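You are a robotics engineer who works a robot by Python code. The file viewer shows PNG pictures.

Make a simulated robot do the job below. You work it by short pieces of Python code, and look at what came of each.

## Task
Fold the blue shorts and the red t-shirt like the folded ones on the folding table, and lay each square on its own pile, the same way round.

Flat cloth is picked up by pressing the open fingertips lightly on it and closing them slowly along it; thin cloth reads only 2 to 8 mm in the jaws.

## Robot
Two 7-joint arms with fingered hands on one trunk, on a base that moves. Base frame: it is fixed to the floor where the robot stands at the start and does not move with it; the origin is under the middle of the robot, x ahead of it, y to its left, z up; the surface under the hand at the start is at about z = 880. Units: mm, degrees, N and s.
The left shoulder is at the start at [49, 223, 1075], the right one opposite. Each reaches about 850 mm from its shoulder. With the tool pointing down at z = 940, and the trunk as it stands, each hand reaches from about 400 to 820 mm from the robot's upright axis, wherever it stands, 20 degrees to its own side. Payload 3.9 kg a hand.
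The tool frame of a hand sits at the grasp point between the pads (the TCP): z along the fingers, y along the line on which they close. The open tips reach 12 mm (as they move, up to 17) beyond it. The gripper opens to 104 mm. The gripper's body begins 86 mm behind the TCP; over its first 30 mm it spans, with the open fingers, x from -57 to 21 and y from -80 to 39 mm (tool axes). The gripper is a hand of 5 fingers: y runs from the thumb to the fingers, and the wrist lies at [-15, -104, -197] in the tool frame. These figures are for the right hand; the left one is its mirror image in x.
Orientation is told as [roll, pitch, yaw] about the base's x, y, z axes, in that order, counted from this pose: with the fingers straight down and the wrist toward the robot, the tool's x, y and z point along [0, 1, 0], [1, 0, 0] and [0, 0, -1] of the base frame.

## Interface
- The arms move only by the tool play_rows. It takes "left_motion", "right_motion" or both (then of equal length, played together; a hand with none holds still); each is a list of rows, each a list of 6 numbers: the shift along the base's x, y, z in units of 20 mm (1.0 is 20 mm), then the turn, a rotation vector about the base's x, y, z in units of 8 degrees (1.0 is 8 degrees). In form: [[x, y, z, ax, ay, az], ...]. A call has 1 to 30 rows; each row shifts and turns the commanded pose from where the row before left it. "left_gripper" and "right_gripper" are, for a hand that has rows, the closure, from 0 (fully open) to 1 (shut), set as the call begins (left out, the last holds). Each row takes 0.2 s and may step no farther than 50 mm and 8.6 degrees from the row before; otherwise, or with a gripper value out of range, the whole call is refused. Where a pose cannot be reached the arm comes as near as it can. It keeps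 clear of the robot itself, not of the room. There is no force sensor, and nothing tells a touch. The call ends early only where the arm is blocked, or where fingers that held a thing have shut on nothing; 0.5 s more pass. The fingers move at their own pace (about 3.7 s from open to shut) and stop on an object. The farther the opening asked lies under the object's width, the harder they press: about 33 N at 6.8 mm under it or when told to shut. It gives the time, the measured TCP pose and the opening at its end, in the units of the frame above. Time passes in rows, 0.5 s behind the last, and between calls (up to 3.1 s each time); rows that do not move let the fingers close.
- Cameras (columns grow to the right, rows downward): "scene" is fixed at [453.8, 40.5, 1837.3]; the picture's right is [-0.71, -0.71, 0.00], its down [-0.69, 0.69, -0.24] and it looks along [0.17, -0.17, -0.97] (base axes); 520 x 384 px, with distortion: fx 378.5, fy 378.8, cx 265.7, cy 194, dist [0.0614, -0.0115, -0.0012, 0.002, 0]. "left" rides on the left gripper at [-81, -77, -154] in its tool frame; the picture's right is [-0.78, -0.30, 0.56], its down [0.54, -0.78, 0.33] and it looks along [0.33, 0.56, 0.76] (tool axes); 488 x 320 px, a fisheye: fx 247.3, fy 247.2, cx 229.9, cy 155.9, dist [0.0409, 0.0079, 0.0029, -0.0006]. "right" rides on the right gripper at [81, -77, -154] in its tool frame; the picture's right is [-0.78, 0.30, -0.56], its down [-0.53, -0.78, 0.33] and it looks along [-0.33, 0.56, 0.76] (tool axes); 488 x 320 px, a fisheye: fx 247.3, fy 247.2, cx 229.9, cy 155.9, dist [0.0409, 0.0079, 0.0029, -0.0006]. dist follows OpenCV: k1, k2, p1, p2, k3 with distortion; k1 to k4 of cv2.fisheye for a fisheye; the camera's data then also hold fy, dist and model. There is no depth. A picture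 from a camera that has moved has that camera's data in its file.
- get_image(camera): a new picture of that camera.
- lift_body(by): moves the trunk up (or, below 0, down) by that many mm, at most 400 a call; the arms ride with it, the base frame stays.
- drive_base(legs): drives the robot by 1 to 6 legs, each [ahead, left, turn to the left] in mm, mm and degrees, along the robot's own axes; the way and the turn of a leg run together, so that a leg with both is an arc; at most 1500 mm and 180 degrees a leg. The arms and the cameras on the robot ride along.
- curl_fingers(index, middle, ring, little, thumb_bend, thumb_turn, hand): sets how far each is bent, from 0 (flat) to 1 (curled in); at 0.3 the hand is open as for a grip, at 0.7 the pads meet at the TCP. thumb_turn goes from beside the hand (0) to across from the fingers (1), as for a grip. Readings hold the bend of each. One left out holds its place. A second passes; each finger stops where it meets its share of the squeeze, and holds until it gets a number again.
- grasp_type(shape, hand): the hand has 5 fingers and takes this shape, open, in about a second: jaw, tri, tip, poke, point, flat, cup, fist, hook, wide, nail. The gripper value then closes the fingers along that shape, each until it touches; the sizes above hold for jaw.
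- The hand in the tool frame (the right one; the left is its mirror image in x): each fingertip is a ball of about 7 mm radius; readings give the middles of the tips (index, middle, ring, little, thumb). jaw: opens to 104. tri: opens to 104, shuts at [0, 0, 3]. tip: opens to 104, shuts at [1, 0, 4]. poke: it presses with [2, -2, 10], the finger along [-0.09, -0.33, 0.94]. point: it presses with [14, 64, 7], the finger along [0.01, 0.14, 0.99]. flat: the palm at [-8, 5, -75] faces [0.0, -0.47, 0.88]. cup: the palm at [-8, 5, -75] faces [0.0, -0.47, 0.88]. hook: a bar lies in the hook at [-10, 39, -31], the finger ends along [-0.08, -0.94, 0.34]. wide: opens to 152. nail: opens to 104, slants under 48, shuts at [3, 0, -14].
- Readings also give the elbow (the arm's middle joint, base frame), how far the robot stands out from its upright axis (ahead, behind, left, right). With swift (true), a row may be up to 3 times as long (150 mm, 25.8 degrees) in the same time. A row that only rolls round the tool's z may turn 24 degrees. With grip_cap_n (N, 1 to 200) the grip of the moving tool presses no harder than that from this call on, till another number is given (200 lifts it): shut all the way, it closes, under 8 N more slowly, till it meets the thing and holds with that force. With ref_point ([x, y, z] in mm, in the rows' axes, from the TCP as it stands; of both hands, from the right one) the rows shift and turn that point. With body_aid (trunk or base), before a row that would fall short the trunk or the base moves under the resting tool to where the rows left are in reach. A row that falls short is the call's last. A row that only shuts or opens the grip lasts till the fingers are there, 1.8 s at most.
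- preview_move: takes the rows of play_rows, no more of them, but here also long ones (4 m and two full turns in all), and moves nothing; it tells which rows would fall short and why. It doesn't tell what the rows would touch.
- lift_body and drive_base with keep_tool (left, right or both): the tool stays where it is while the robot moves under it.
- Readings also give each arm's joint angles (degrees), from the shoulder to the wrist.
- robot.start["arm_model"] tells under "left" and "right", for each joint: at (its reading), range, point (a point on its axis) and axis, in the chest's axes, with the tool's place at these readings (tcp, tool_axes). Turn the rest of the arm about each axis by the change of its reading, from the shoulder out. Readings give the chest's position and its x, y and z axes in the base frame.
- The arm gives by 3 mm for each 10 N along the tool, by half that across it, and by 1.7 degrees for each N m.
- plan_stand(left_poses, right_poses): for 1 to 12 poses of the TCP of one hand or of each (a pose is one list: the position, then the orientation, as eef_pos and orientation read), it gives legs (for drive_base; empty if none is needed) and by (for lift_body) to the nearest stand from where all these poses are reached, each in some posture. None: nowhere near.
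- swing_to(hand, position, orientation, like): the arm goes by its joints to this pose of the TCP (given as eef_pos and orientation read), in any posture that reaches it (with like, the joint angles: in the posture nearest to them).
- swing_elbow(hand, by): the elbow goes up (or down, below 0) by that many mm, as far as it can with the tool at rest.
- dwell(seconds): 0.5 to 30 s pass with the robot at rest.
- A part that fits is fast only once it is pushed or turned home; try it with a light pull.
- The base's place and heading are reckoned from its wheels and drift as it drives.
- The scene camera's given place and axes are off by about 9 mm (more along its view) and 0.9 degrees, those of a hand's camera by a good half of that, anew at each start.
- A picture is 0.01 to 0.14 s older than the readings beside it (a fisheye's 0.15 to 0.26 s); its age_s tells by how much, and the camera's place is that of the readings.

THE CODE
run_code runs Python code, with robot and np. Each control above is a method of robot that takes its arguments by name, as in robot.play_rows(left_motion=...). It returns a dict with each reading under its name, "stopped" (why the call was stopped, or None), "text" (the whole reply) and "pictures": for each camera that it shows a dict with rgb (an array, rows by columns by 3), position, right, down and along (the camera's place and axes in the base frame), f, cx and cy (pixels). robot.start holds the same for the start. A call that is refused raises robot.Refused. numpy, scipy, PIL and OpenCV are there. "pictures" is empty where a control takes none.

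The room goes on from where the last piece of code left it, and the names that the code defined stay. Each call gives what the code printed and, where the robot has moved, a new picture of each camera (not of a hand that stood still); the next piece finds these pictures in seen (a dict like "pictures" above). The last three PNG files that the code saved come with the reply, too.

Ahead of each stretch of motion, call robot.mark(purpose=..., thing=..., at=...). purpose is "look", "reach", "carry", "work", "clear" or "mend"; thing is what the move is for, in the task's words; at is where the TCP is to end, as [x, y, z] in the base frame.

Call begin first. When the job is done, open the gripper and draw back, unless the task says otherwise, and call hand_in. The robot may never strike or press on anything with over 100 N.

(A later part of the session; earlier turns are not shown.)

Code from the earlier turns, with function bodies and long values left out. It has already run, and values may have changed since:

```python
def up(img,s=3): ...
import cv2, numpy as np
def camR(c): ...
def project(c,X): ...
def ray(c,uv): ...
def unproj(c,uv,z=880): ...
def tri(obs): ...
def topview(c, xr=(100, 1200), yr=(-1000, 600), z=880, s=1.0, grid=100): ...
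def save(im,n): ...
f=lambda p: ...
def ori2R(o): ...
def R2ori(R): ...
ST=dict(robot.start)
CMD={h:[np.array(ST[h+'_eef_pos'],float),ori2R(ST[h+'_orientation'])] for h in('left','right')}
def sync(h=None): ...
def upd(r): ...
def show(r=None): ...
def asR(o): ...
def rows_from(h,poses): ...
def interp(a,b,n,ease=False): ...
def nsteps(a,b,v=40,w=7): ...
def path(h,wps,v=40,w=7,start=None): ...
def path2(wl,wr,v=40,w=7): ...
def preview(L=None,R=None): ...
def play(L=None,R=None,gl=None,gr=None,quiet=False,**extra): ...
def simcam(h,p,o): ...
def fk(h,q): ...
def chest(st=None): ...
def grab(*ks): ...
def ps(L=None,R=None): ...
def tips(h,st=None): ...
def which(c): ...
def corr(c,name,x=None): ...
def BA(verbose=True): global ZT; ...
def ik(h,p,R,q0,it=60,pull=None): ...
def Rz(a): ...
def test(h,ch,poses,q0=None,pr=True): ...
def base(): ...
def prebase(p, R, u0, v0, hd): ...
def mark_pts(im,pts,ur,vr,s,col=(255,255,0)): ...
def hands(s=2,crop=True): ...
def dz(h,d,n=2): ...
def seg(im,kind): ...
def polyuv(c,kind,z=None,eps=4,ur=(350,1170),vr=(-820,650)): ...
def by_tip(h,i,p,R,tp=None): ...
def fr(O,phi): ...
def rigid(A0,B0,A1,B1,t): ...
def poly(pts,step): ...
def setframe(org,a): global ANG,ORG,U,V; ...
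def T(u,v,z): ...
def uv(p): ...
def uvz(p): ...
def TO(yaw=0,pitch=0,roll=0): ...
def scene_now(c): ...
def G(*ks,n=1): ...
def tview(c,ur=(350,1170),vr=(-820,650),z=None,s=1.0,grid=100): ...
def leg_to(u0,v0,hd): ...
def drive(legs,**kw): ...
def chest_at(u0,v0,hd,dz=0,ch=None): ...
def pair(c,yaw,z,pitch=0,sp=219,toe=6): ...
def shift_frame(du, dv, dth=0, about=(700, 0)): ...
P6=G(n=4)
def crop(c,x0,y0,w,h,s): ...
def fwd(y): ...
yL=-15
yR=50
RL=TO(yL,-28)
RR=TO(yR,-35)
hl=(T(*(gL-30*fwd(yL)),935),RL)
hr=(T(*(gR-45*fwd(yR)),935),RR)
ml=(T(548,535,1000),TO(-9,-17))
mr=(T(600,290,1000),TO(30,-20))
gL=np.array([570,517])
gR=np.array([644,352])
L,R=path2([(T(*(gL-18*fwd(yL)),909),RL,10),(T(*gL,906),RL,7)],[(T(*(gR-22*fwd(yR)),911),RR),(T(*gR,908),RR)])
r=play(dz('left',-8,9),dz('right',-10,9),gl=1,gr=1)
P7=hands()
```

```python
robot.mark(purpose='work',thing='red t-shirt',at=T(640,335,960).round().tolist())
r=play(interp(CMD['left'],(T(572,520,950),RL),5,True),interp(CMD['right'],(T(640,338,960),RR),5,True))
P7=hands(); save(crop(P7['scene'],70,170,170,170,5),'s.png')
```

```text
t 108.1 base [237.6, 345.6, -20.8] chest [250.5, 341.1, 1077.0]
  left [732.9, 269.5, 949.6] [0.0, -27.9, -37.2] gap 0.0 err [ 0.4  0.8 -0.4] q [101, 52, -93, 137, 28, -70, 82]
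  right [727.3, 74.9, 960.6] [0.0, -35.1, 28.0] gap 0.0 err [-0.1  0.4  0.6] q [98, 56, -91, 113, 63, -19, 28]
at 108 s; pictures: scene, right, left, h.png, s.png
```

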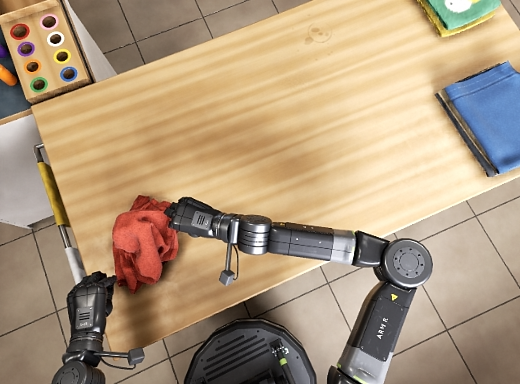

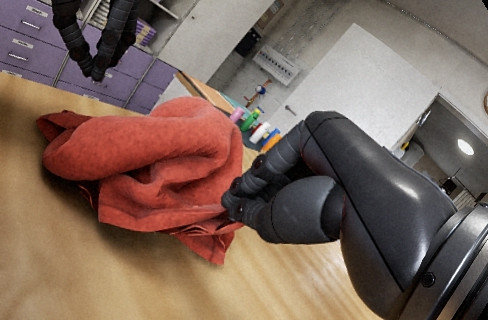

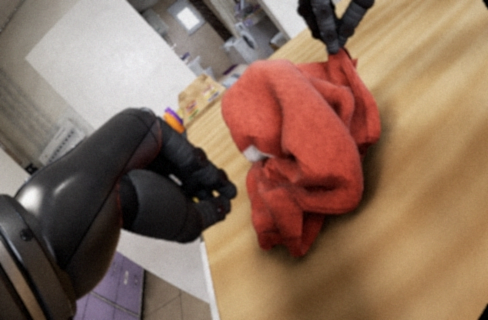

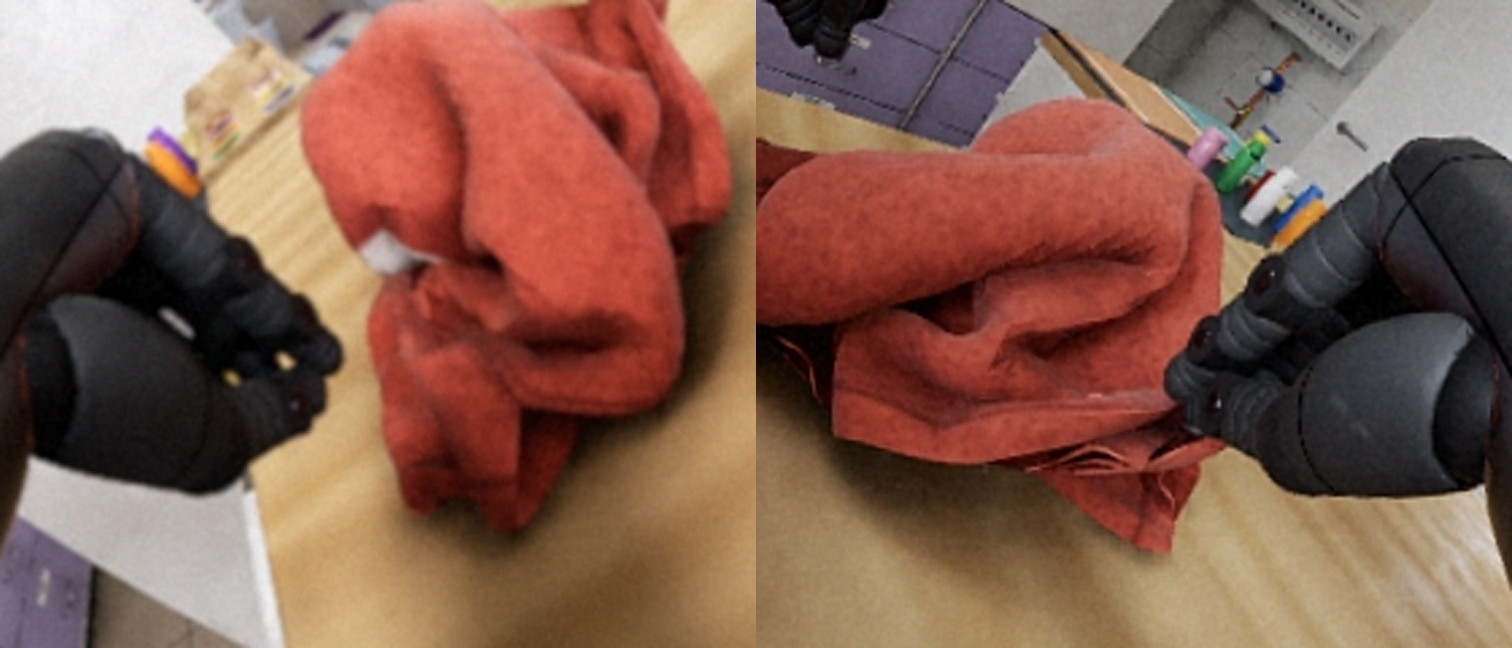

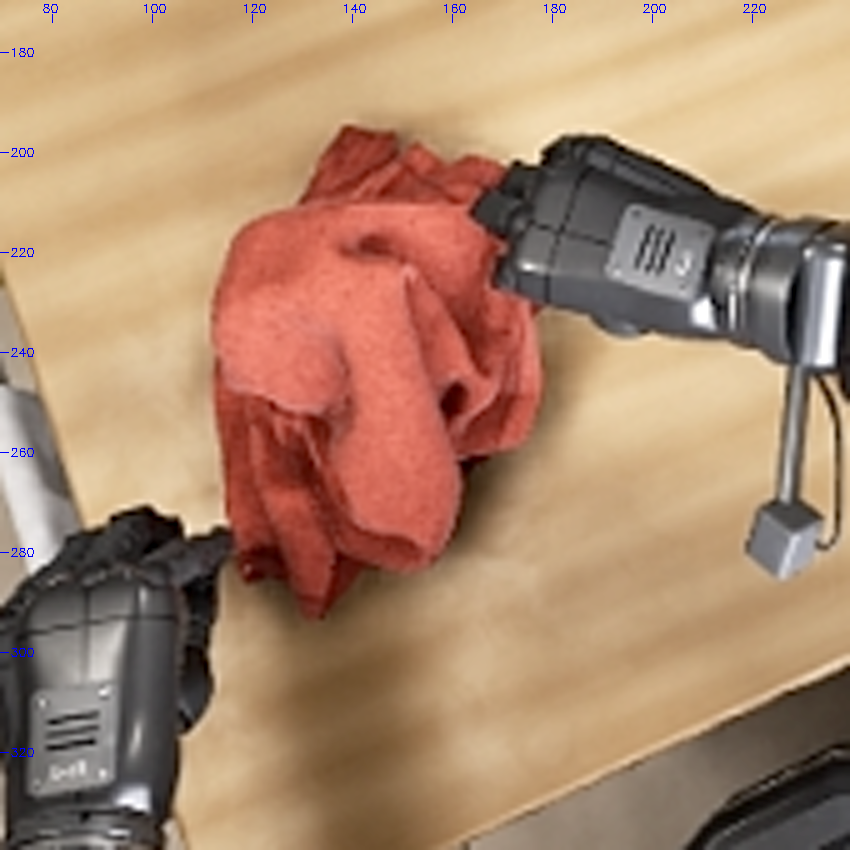

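```python
for p in [(262,249),(280,244),(301,256),(249,200)]: print(p,uvz(unproj(P7['left'],p,886)[0]))
gL=np.array([568,511]); RL=TO(-15,-4)
robot.mark(purpose='mend',thing='red t-shirt',at=T(*gL,890).round().tolist())
L=interp(CMD['left'],(T(*(gL+[-4,2]),940),RL),8,True)
L+=interp(L[-1],(T(*gL,905),RL),3); L+=interp(L[-1],(T(*gL,889.5),RL),4)
r=preview(L)
if 'every row is in reach' in r['text']:
    r=play(L,gl=0.5)
    P7=G('left','right'); save(np.hstack([up(P7['left']['rgb'],1.5),up(P7['right']['rgb'],1.5)]),'h0.png')
    r=play(dz('left',0.5,10),gl=1)
    r=play(dz('left',45,4))
    P7=hands()
```

```text
(262, 249) [568. 528. 886.]
(280, 244) [560. 511. 886.]
(301, 256) [536. 501. 886.]
(249, 200) [640. 517. 886.]
every row is in reach
left fingertips at the last pose, as now bent (base frame): [[725.0, 255.0, 885.0], [735.0, 270.0, 887.0], [745.0, 283.0, 890.0], [755.0, 295.0, 902.0], [724.0, 266.0, 888.0]]
t 111.5 base [237.6, 345.6, -20.8] chest [249.7, 341.1, 1076.7]
  left [726.2, 262.5, 893.9] [-0.1, -4.2, -37.2] gap 51.7 err [0.8 0.7 4.4] q [104, 44, -94, 124, 55, -71, 70]
  right [726.5, 75.0, 961.0] [-0.1, -35.1, 28.0] gap 0.0 err [-0.9  0.5  1. ] q [98, 56, -91, 113, 63, -19, 28]
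t 116.3 base [237.6, 345.5, -20.8] chest [249.8, 340.8, 1076.5]
  left [726.2, 261.3, 893.9] [-0.2, -4.6, -37.3] gap 0.0 err [ 0.8 -0.5  3.9] q [103, 44, -94, 124, 54, -70, 71]
  right [726.7, 75.0, 960.7] [0.0, -35.1, 28.0] gap 0.0 err [-0.7  0.5  0.7] q [98, 56, -91, 113, 63, -19, 28]
t 117.6 base [237.6, 345.6, -20.8] chest [251.1, 340.6, 1075.8]
  left [726.2, 262.6, 934.0] [-0.1, -4.1, -37.2] gap 0.0 err [ 0.8  0.8 -1. ] q [109, 44, -92, 123, 62, -73, 68]
  right [727.1, 74.9, 960.7] [0.0, -35.1, 28.0] gap 0.0 err [-0.3  0.4  0.7] q [98, 56, -91, 113, 63, -19, 28]
at 118 s; pictures: scene, left, h0.png, h.png
```

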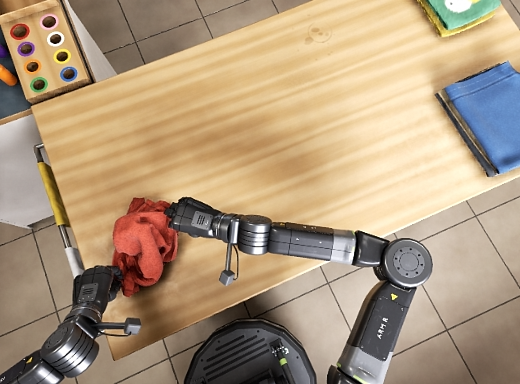

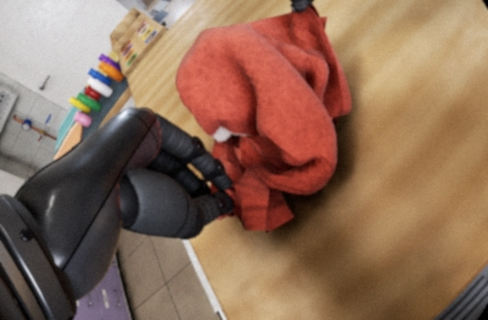

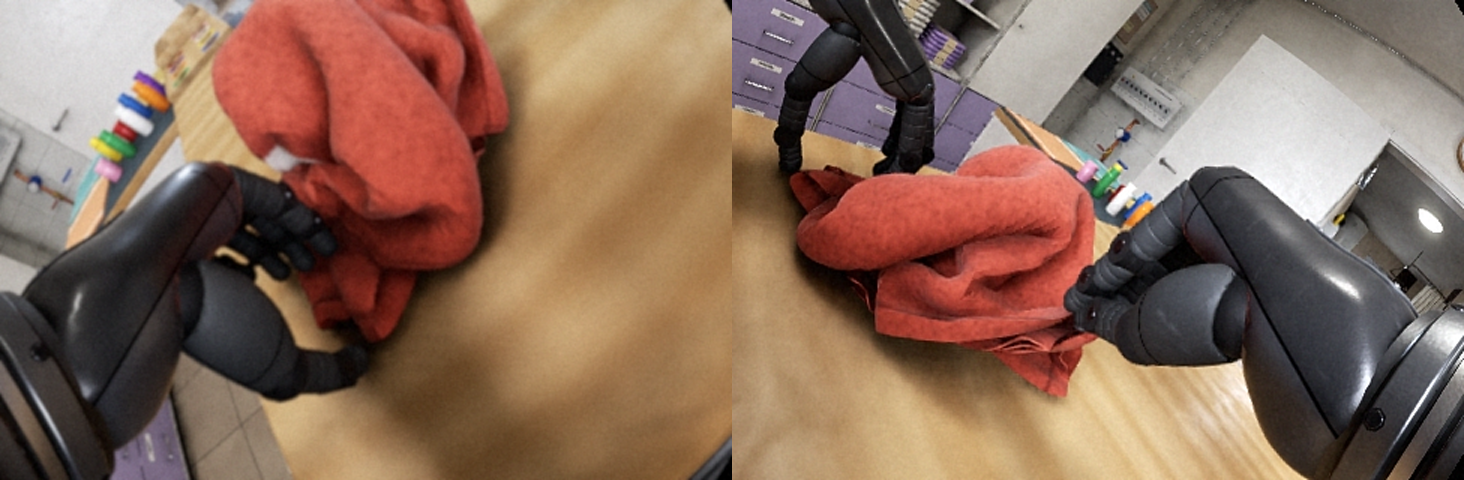

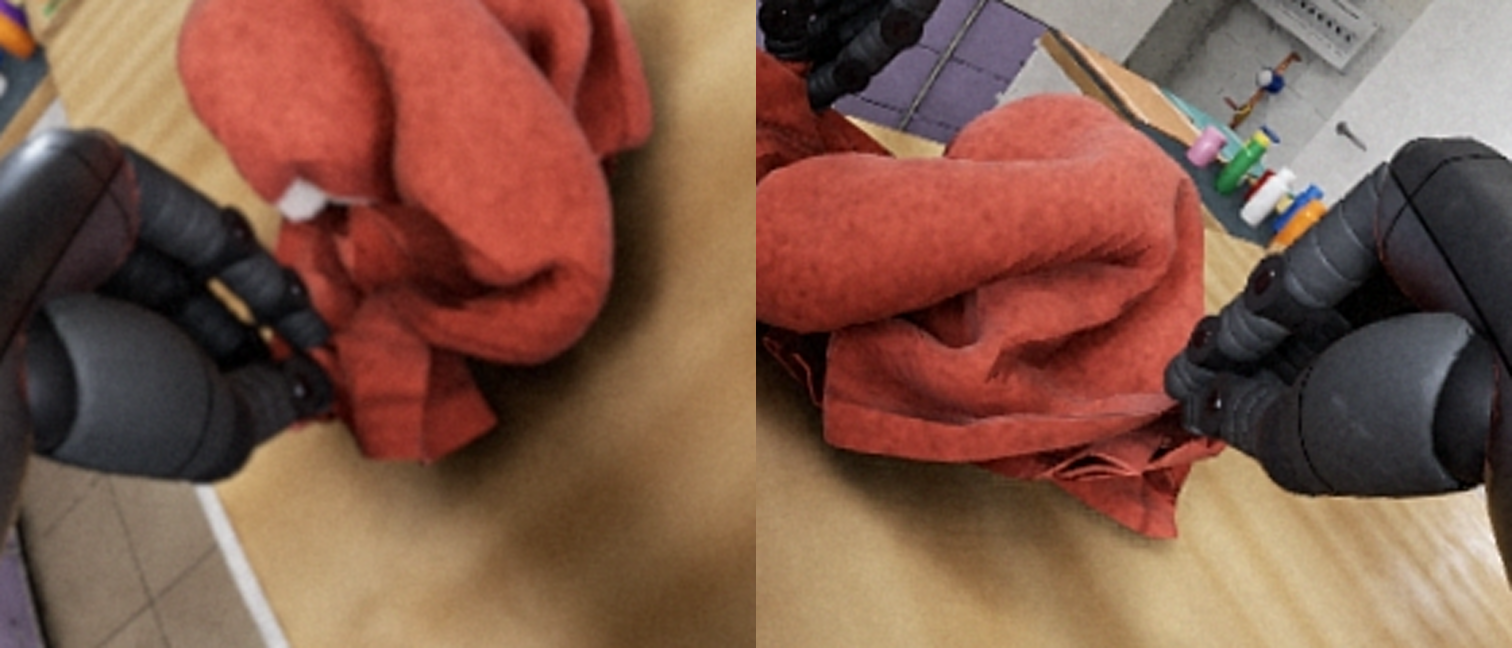

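```python
def HO(yaw,pitch,toe):  # pitch about the pair's axis, toe about the vertical
    return TO(yaw+toe,pitch)
wl=[(T(610,510,1050),TO(-18,-18)),(T(700,490,1230),TO(-20,-38))]
wr=[(T(655,270,1080),TO(38,-36)),(T(700,150,1230),TO(22,-38))]
L,R=path2(wl,wr,v=22)
r=preview(L,R)
if 'every row is in reach' in r['text']:
    robot.mark(purpose='work',thing='red t-shirt',at=wr[-1][0].round().tolist())
    r=play(L,R)
    P7=hands(1.5,False); save(crop(P7['scene'],0,60,330,280,4),'s.png')
```

```text
every row is in reach
left fingertips at the last pose, as now bent (base frame): [[845.0, 182.0, 1233.0], [850.0, 202.0, 1226.0], [859.0, 214.0, 1229.0], [865.0, 230.0, 1240.0], [839.0, 193.0, 1226.0]]
right fingertips at the last pose, as now bent (base frame): [[716.0, -115.0, 1228.0], [718.0, -135.0, 1230.0], [712.0, -149.0, 1230.0], [706.0, -164.0, 1240.0], [713.0, -123.0, 1227.0]]
t 126.0 base [237.6, 345.6, -20.8] chest [250.5, 340.2, 1077.0]
  left [841.0, 193.3, 1229.1] [-0.3, -37.9, -41.8] gap 0.0 err [ 1.   0.4 -0.9] q [123, 36, -78, 94, 61, -58, 49]
  right [712.1, -122.1, 1230.0] [0.3, -38.2, 0.0] gap 0.0 err [-0.5  0.2  0. ] q [125, 60, -81, 92, 85, -49, 19]
at 127 s; pictures: scene, right, left, h.png, s.png
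```

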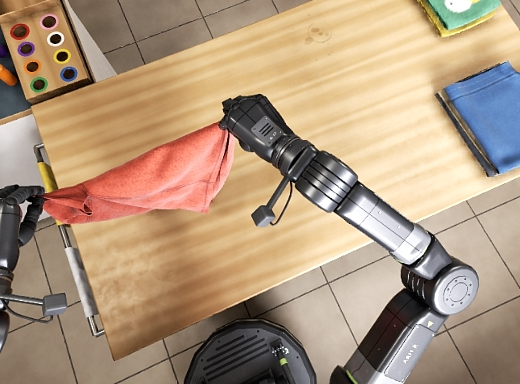

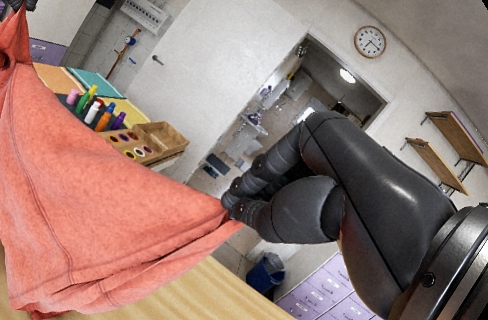

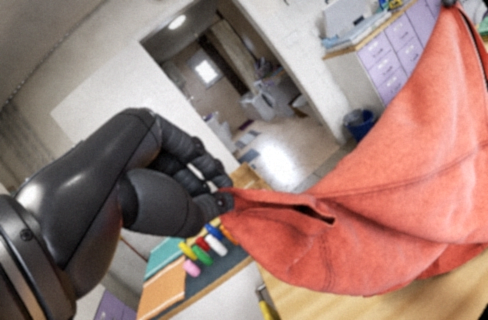

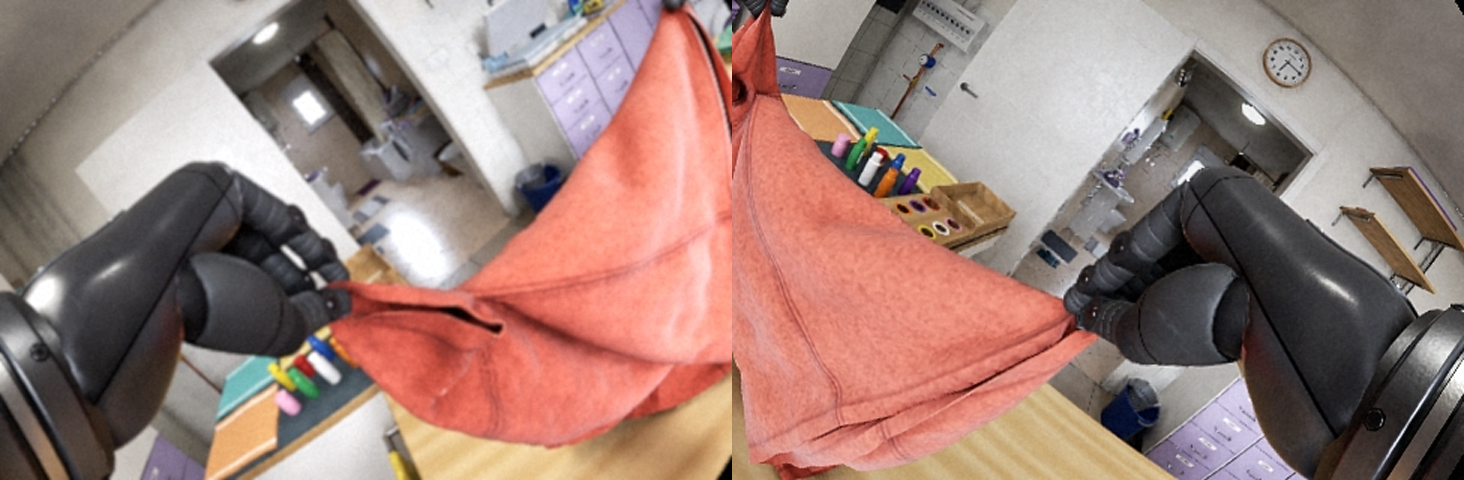

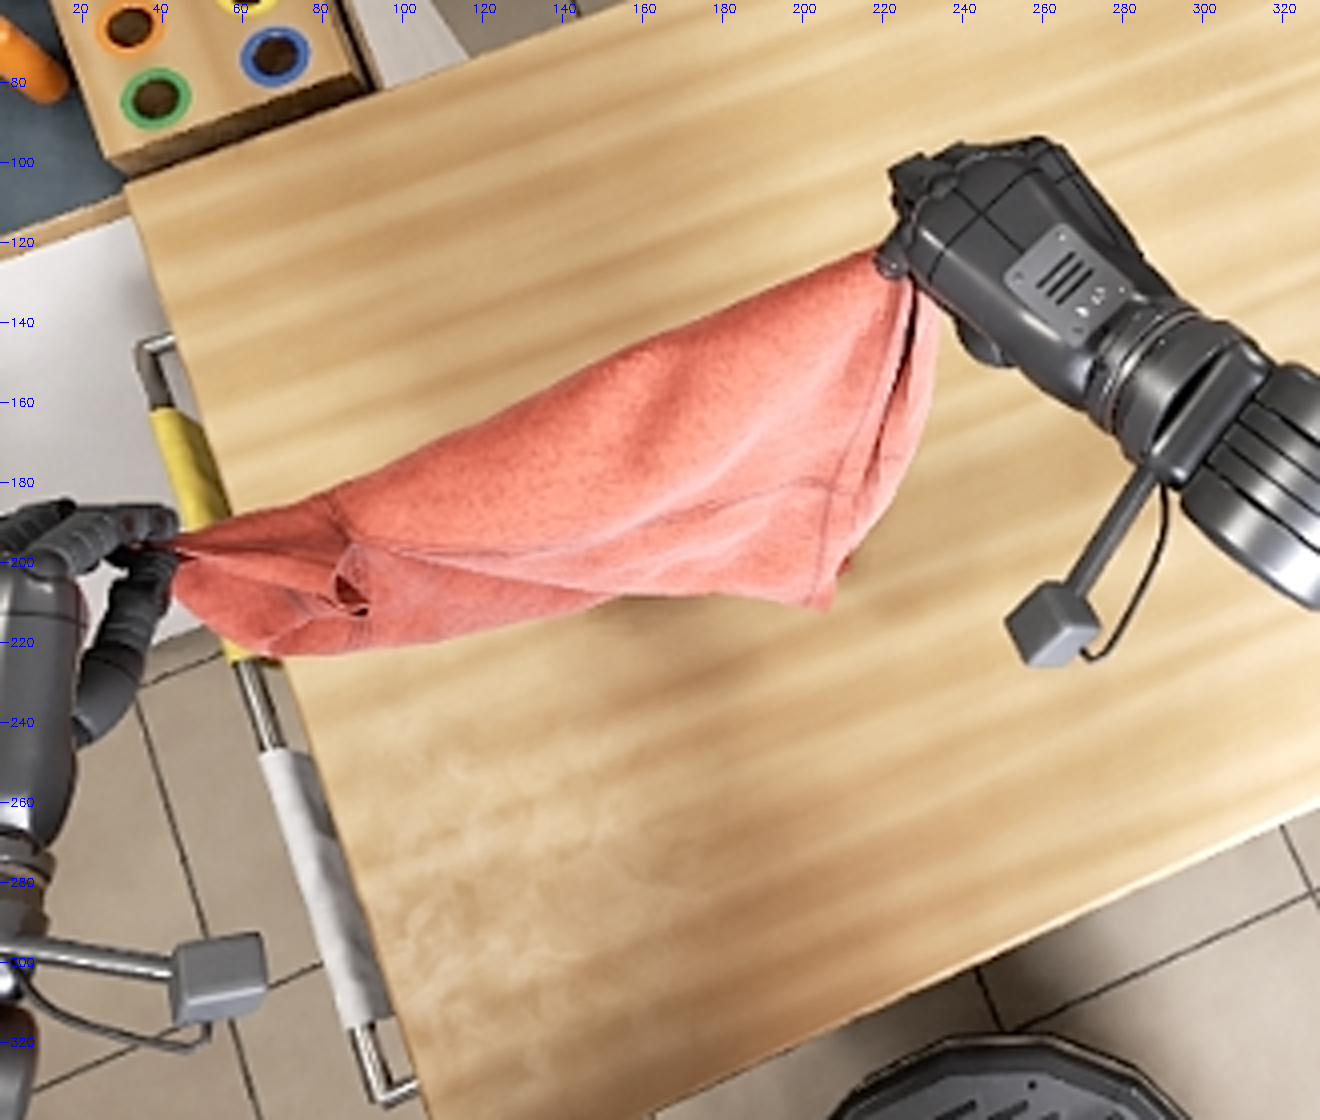

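```python
P7=G(n=4)
def crop(c,x0,y0,w,h,s,gam=1.0):
    im=up(np.ascontiguousarray(c['rgb'][y0:y0+h,x0:x0+w]),s).copy()
    im=(255*(im/255.)**gam).astype(np.uint8)
    for x in range((x0//20+1)*20,x0+w,20): cv2.putText(im,str(x),(int((x-x0+.5)*s)-10,12),0,0.4,(0,0,255),1); cv2.line(im,(int((x-x0+.5)*s),14),(int((x-x0+.5)*s),22),(0,0,255),1)
    for y in range((y0//20+1)*20,y0+h,20): cv2.putText(im,str(y),(10,int((y-y0+.5)*s)+4),0,0.4,(0,0,255),1); cv2.line(im,(0,int((y-y0+.5)*s)),(8,int((y-y0+.5)*s)),(0,0,255),1)
    return im
save(crop(P7['right'],0,0,270,320,3.6,1.5),'r.png'); save(crop(P7['left'],200,0,288,320,3.6,1.5),'l.png')
for n,o in {'seam_hem':[(P7['right'],(72,283)),(P7['scene'],(210,182))],'armpit':[(P7['left'],(312,196)),(P7['scene'],(87,195))],'sleeve_top':[(P7['left'],(333,222)),(P7['scene'],(91,212.5))],'low':[(P7['right'],(11,307)),(P7['scene'],(206,212))]}.items():
    X,e=tri(o); print(n,uvz(X),np.round(e,1))
```

```text
seam_hem [ 669.  219. 1050.] [1.6 1.6]
armpit [ 691.  431. 1184.] [2.6 2.6]
sleeve_top [ 660.  436. 1177.] [1.9 1.9]
low [631. 259. 961.] [0.4 0.4]
at 127 s; pictures: r.png, l.png
```

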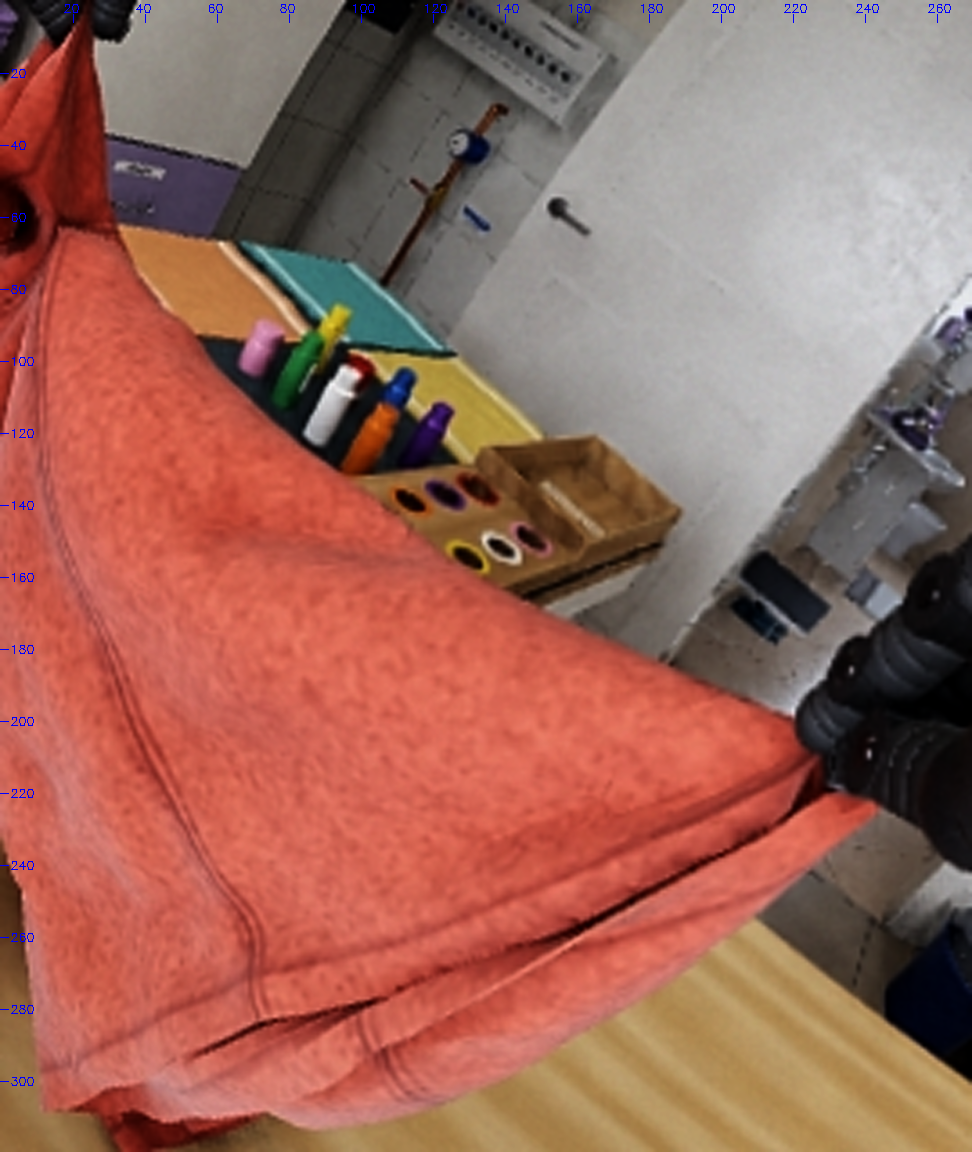

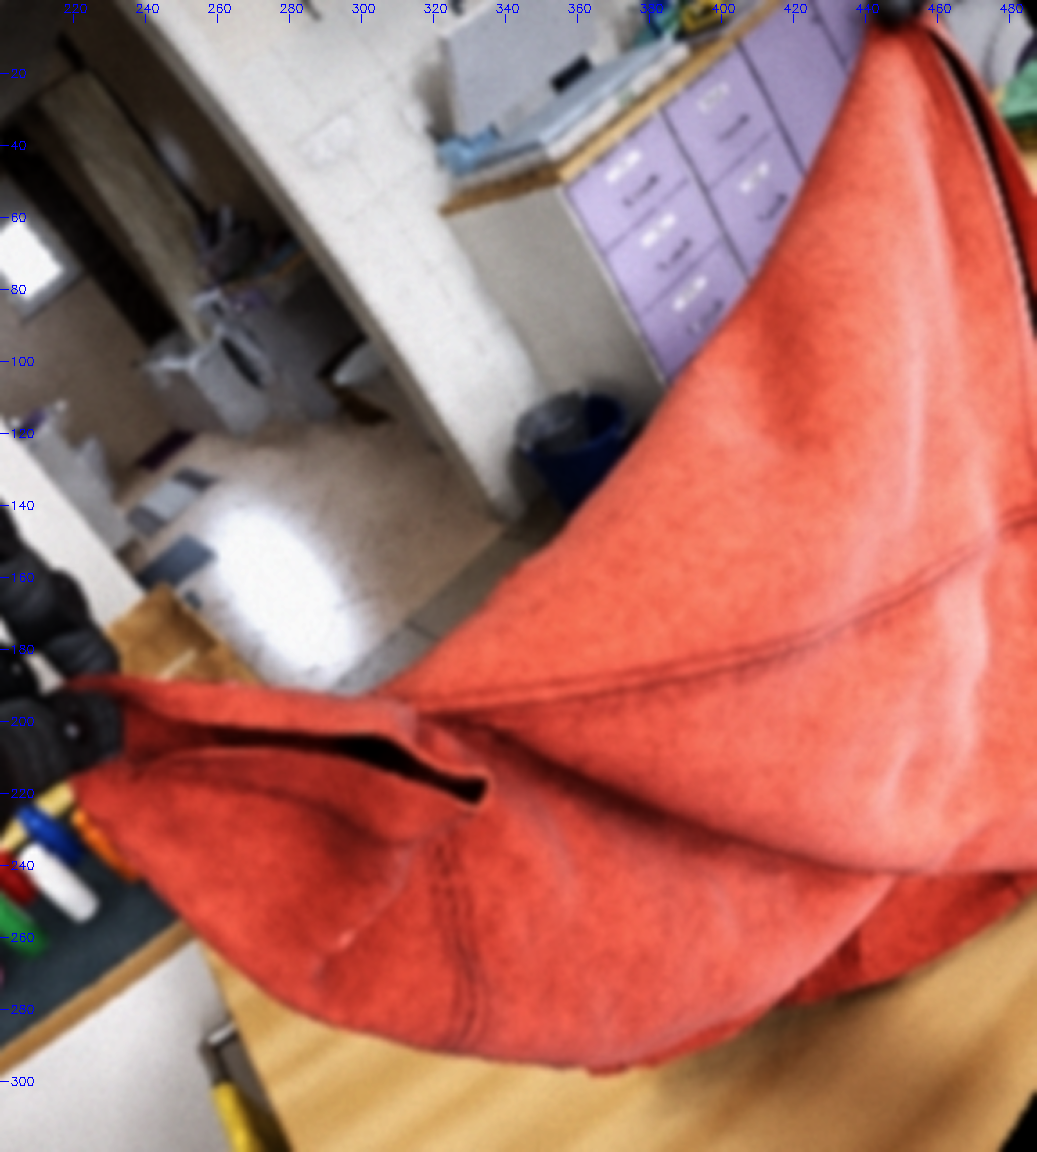

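```python
wl=(T(800,530,1310),TO(-15,-48)); wr=(T(800,150,1310),TO(15,-48))
L,R=interp(CMD['left'],wl,7,True),interp(CMD['right'],wr,7,True)
r=preview(L,R)
if 'every row is in reach' in r['text']:
    robot.mark(purpose='carry',thing='red t-shirt',at=T(820,-110,1310).round().tolist())
    r=play(L,R)
    print(uv(base()[:2]))
    r=drive([leg_to(100,150,0)])
    P7=hands(1.5,False); save(crop(P7['scene'],60,0,380,260,3.6),'s.png')
```

```text
every row is in reach
left fingertips at the last pose, as now bent (base frame): [[953.0, 183.0, 1315.0], [958.0, 201.0, 1307.0], [965.0, 215.0, 1309.0], [968.0, 232.0, 1319.0], [947.0, 192.0, 1306.0]]
right fingertips at the last pose, as now bent (base frame): [[810.0, -153.0, 1309.0], [809.0, -173.0, 1311.0], [802.0, -186.0, 1310.0], [792.0, -200.0, 1319.0], [805.0, -161.0, 1307.0]]
t 128.9 base [237.6, 345.6, -20.8] chest [251.4, 340.2, 1077.0]
  left [948.4, 193.7, 1308.9] [0.1, -48.0, -37.2] gap 0.0 err [ 0.7  1.2 -1.1] q [123, 28, -76, 68, 59, -46, 36]
  right [804.8, -159.0, 1309.7] [0.3, -47.9, -7.2] gap 0.0 err [-0.5  0.8 -0.3] q [126, 44, -80, 67, 78, -41, 18]
[ 84.30089109 405.9171415 ]
t 131.6 base [157.8, 108.1, -22.1] chest [170.1, 98.7, 1077.0]
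  left [864.1, -62.3, 1308.6] [0.2, -48.0, -38.3] gap 0.0 err [0. 0. 0.] q [123, 28, -76, 68, 59, -46, 37]
  right [713.6, -412.3, 1310.0] [0.4, -47.9, -8.4] gap 0.0 err [0. 0. 0.] q [126, 43, -80, 66, 78, -41, 18]
  stand uv [ 99.3 155.8] -0.1
at 132 s; pictures: scene, right, left, h.png, s.png
```

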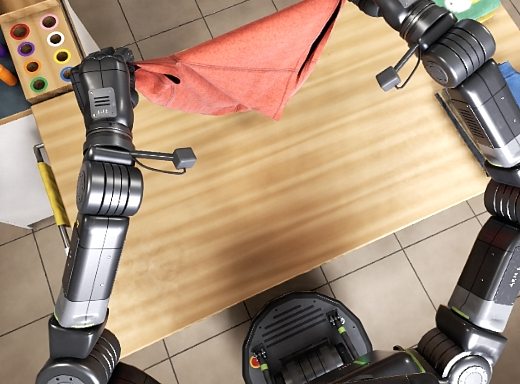

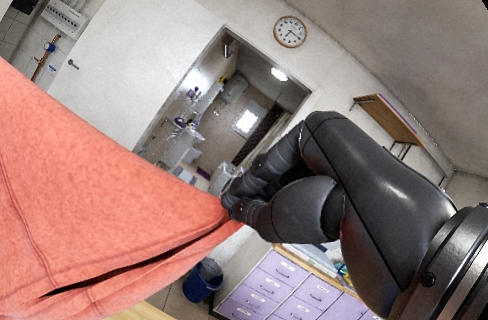

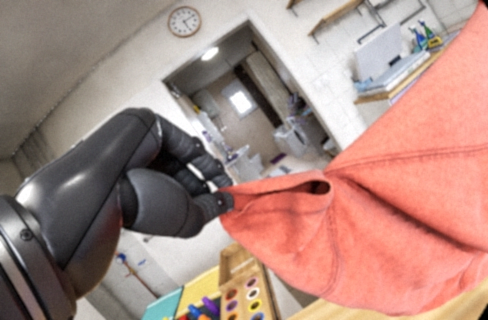

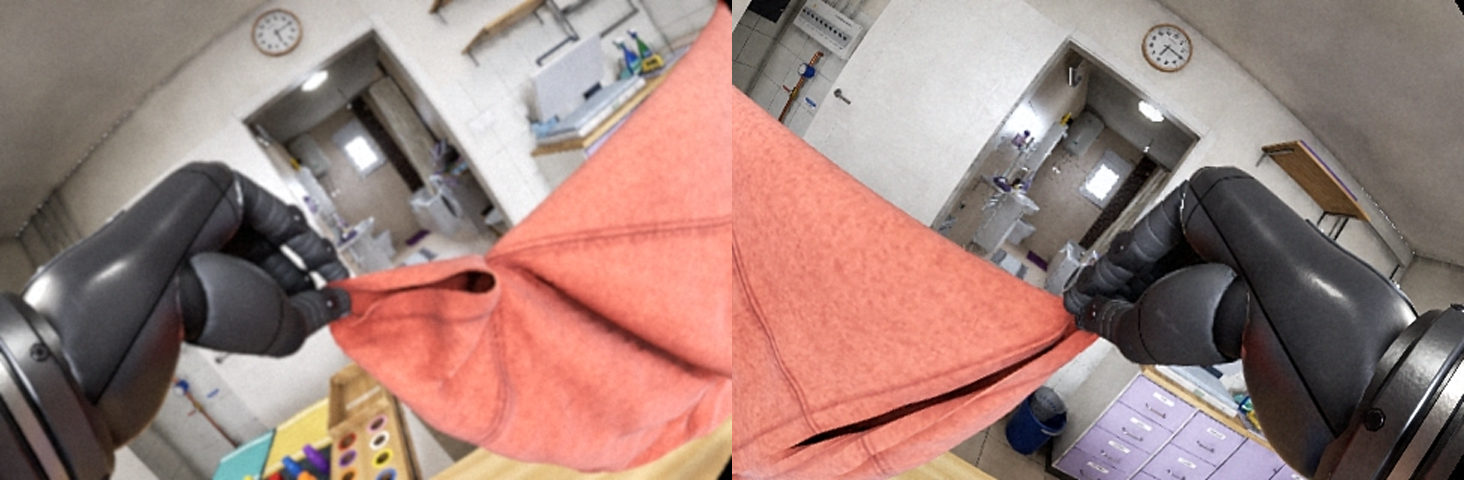

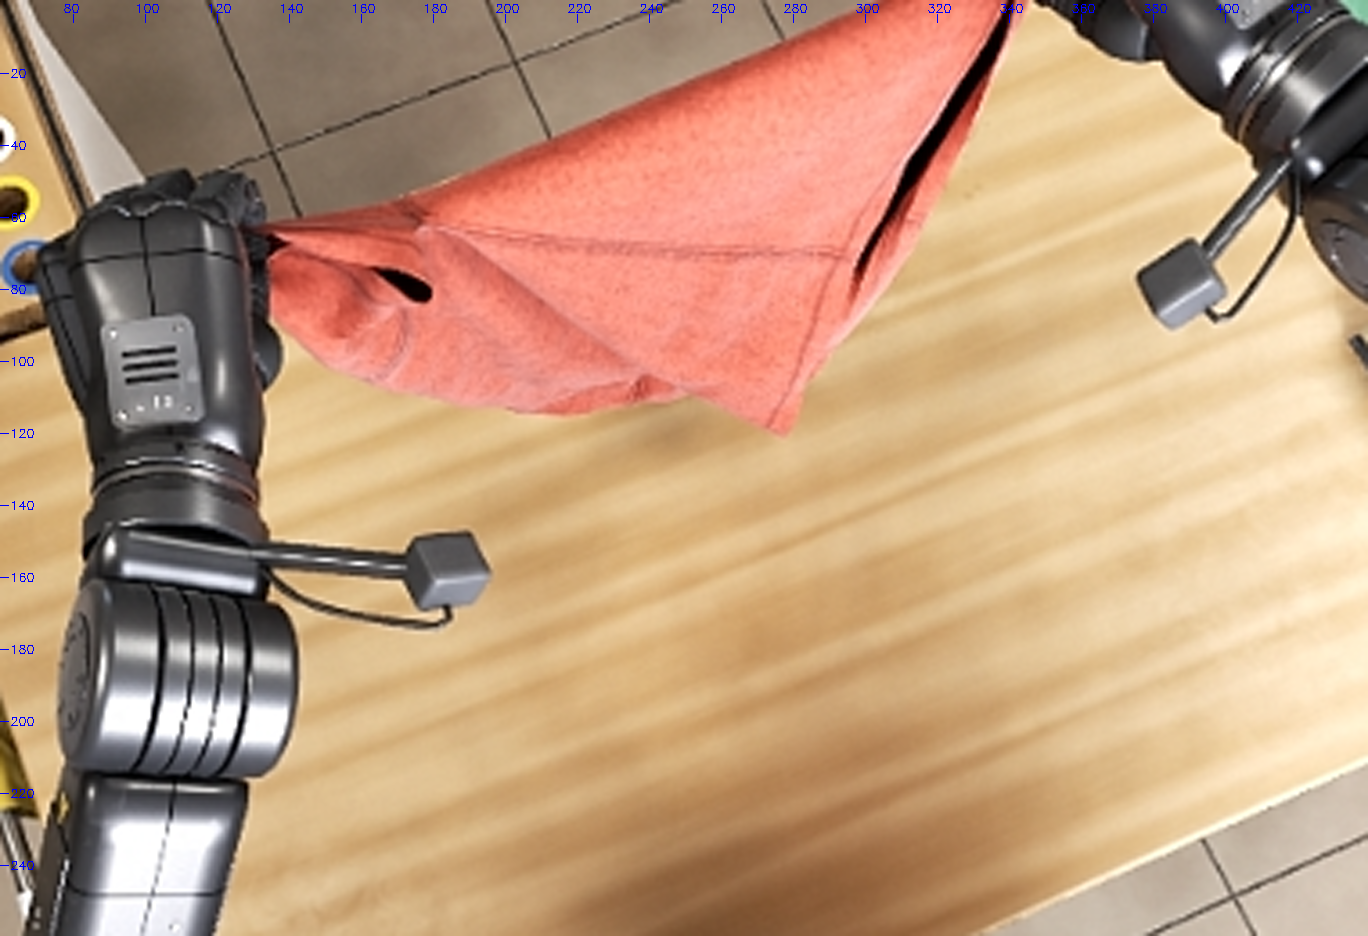

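```python
print(uvz(CMD['left'][0]),uvz(CMD['right'][0]))
W=poly([[815,0,1310,-48],[835,0,1275,-48],[790,0,1215,-44],[690,0,1120,-35],[580,0,1020,-22],[490,0,935,-10]],24)
L=[(T(w[0],282,w[2]),TO(-15,w[3])) for w in W]; R=[(T(w[0],-96,w[2]),TO(15,w[3])) for w in W]
r=preview(L,R)
if 'every row is in reach' in r['text']:
    robot.mark(purpose='work',thing='red t-shirt',at=R[-1][0].round().tolist())
    r=play(L,R)
    P8=hands(1.5,False); P8=G(n=3); save(tview(P8['scene'],(380,1050),(-300,480),z=890,s=1.7,grid=50),'ts.png')
```

```text
[ 818.  262. 1309.] [ 810. -118. 1310.]
left hand would fall short: row 21, 22 (row 21: joint 4 at its end (1 is at the shoulder); short by 12.0 mm and 1.0 degrees; the last pose is in reach with the trunk moved by 100.0 mm; with body_aid the robot looks for a place from which the rows are in reach)
right hand would fall short: row 22 (row 22: joint 4 at its end (1 is at the shoulder); short by 14.0 mm and 1.0 degrees; the last pose is in reach with the trunk moved by 50.0 mm; with body_aid the robot looks for a place from which the rows are in reach)
left fingertips at the last pose, as now bent (base frame): [[573.0, 67.0, 933.0], [575.0, 88.0, 931.0], [583.0, 100.0, 934.0], [593.0, 113.0, 948.0], [564.0, 78.0, 933.0]]
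right fingertips at the last pose, as now bent (base frame): [[429.0, -265.0, 932.0], [428.0, -286.0, 932.0], [422.0, -299.0, 935.0], [419.0, -314.0, 947.0], [424.0, -273.0, 933.0]]
at 133 s; pictures: scene
```

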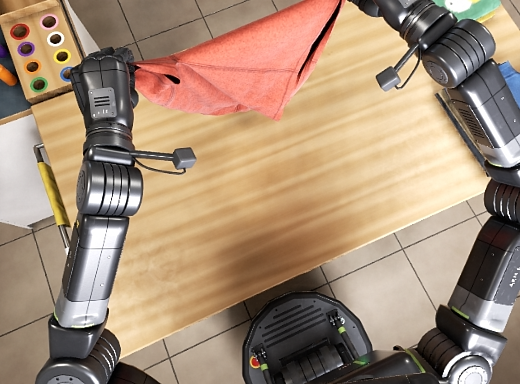

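```python
W=poly([[815,0,1310,-48],[835,0,1275,-48],[790,0,1215,-44],[690,0,1120,-33],[590,0,1025,-17],[510,0,940,0]],24)
L=[(T(w[0],262,w[2]),TO(-15,w[3])) for w in W]; R=[(T(w[0],-116,w[2]),TO(15,w[3])) for w in W]
r=preview(L,R)
if 'every row is in reach' in r['text']:
    robot.mark(purpose='work',thing='red t-shirt',at=R[-1][0].round().tolist())
    r=play(L,R)
    P8=hands(1.5,False); P8=G(n=3); save(tview(P8['scene'],(380,1050),(-300,480),z=890,s=1.7,grid=50),'ts.png')
```

```text
every row is in reach
left fingertips at the last pose, as now bent (base frame): [[583.0, 41.0, 936.0], [585.0, 62.0, 936.0], [594.0, 74.0, 939.0], [606.0, 86.0, 952.0], [575.0, 52.0, 938.0]]
right fingertips at the last pose, as now bent (base frame): [[439.0, -291.0, 936.0], [439.0, -311.0, 936.0], [433.0, -325.0, 940.0], [432.0, -340.0, 952.0], [434.0, -299.0, 938.0]]
t 137.7 base [157.8, 108.2, -22.1] chest [168.4, 99.3, 1076.8]
  left [577.9, 53.3, 940.5] [-0.1, -0.2, -37.1] gap 0.0 err [-0.5  0.6  0.5] q [109, 48, -87, 136, 68, -82, 74]
  right [436.3, -297.2, 940.1] [-0.1, -0.2, -7.2] gap 0.0 err [-0.5  0.6  0.1] q [115, 80, -93, 135, 77, -70, 43]
at 138 s; pictures: scene, right, left, h.png, ts.png
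```

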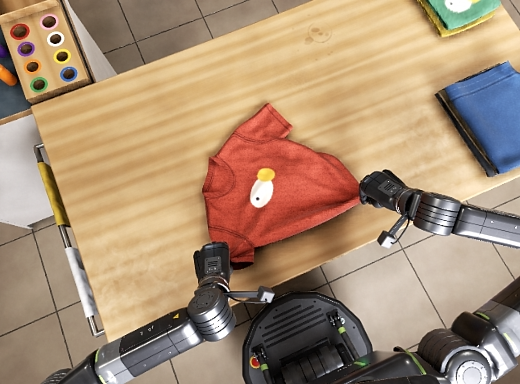

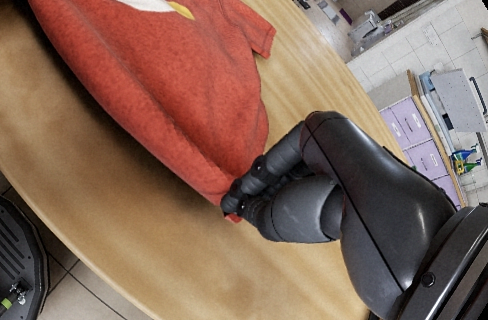

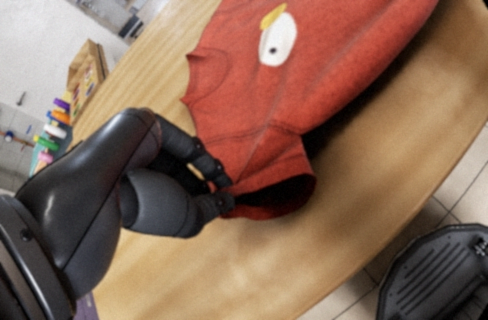

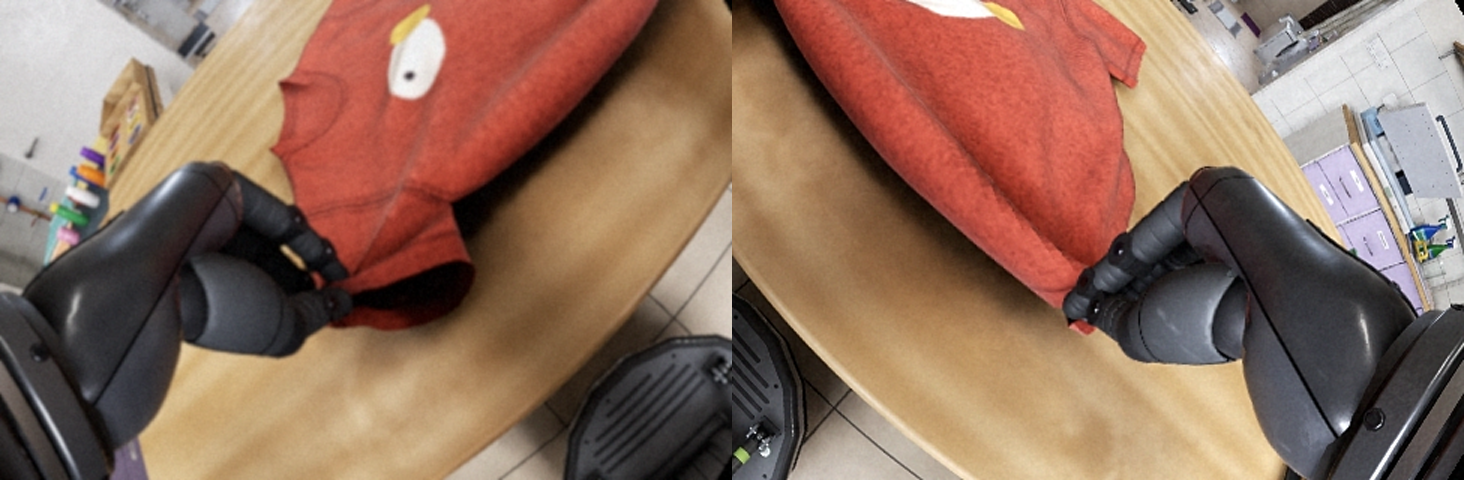

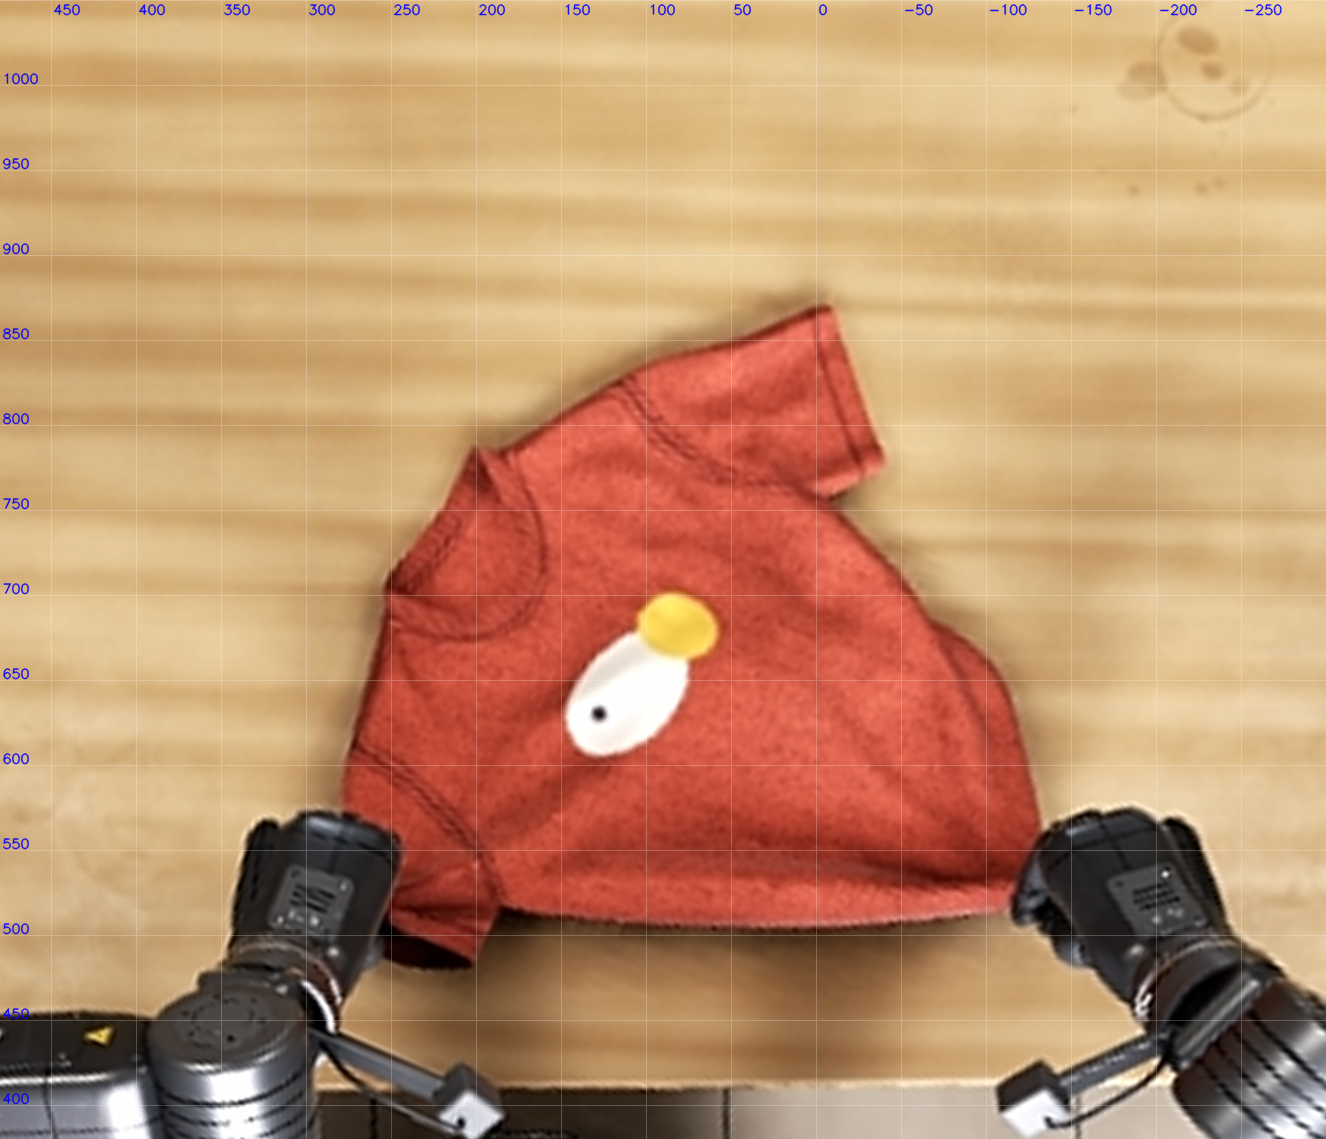

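```python
robot.mark(purpose='clear',thing='red t-shirt',at=T(510,-116,960).round().tolist())
r=play(dz('left',-12,6),dz('right',-12,6),gl=0.58,gr=0.58,quiet=True)
sL=np.array([620,262]); sR=np.array([812,118]); yL,yR=42,42
hl=(T(*sL,975),TO(yL)); hr=(T(*sR,975),TO(yR))
L,R=path2([(T(515,265,975),TO(-8),22),(T(580,270,995),TO(18),40),hl],[(T(520,-112,975),TO(17)),(T(690,-10,995),TO(31)),hr],v=40)
r=preview(L+[(T(*sL,890),TO(yL))],R+[(T(*sR,890),TO(yR))])
if 'every row is in reach' in r['text']:
    robot.mark(purpose='reach',thing='red t-shirt',at=T(*sR,890).round().tolist())
    r=play(L,R)
P8=hands(1.5,False); P8=G(n=2)
ur,vr=(450,900),(-30,330)
save(np.hstack([mark_pts(tview(P8[k],ur,vr,z=888,s=1.4,grid=50),[sL,sR],ur,vr,1.4) for k in('scene','left','right')]),'t.png')
```

```text
every row is in reach
left fingertips at the last pose, as now bent (base frame): [[709.0, 16.0, 887.0], [703.0, 32.0, 887.0], [699.0, 47.0, 891.0], [695.0, 62.0, 903.0], [652.0, 1.0, 887.0]]
right fingertips at the last pose, as now bent (base frame): [[830.0, -177.0, 886.0], [836.0, -193.0, 886.0], [841.0, -209.0, 890.0], [848.0, -223.0, 902.0], [776.0, -203.0, 887.0]]
t 144.0 base [157.8, 108.2, -22.1] chest [170.7, 99.5, 1077.3]
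  left [679.9, 11.5, 975.6] [0.0, 0.1, 20.0] gap 43.7 err [-0.5  0.   0.6] q [123, 24, -102, 102, 79, -101, 115]
  right [804.7, -193.5, 976.3] [0.0, 0.0, 20.0] gap 44.8 err [0.2 0.5 1.3] q [106, 8, -85, 38, 98, -64, -13]
at 144 s; pictures: scene, right, left, h.png, t.png
```

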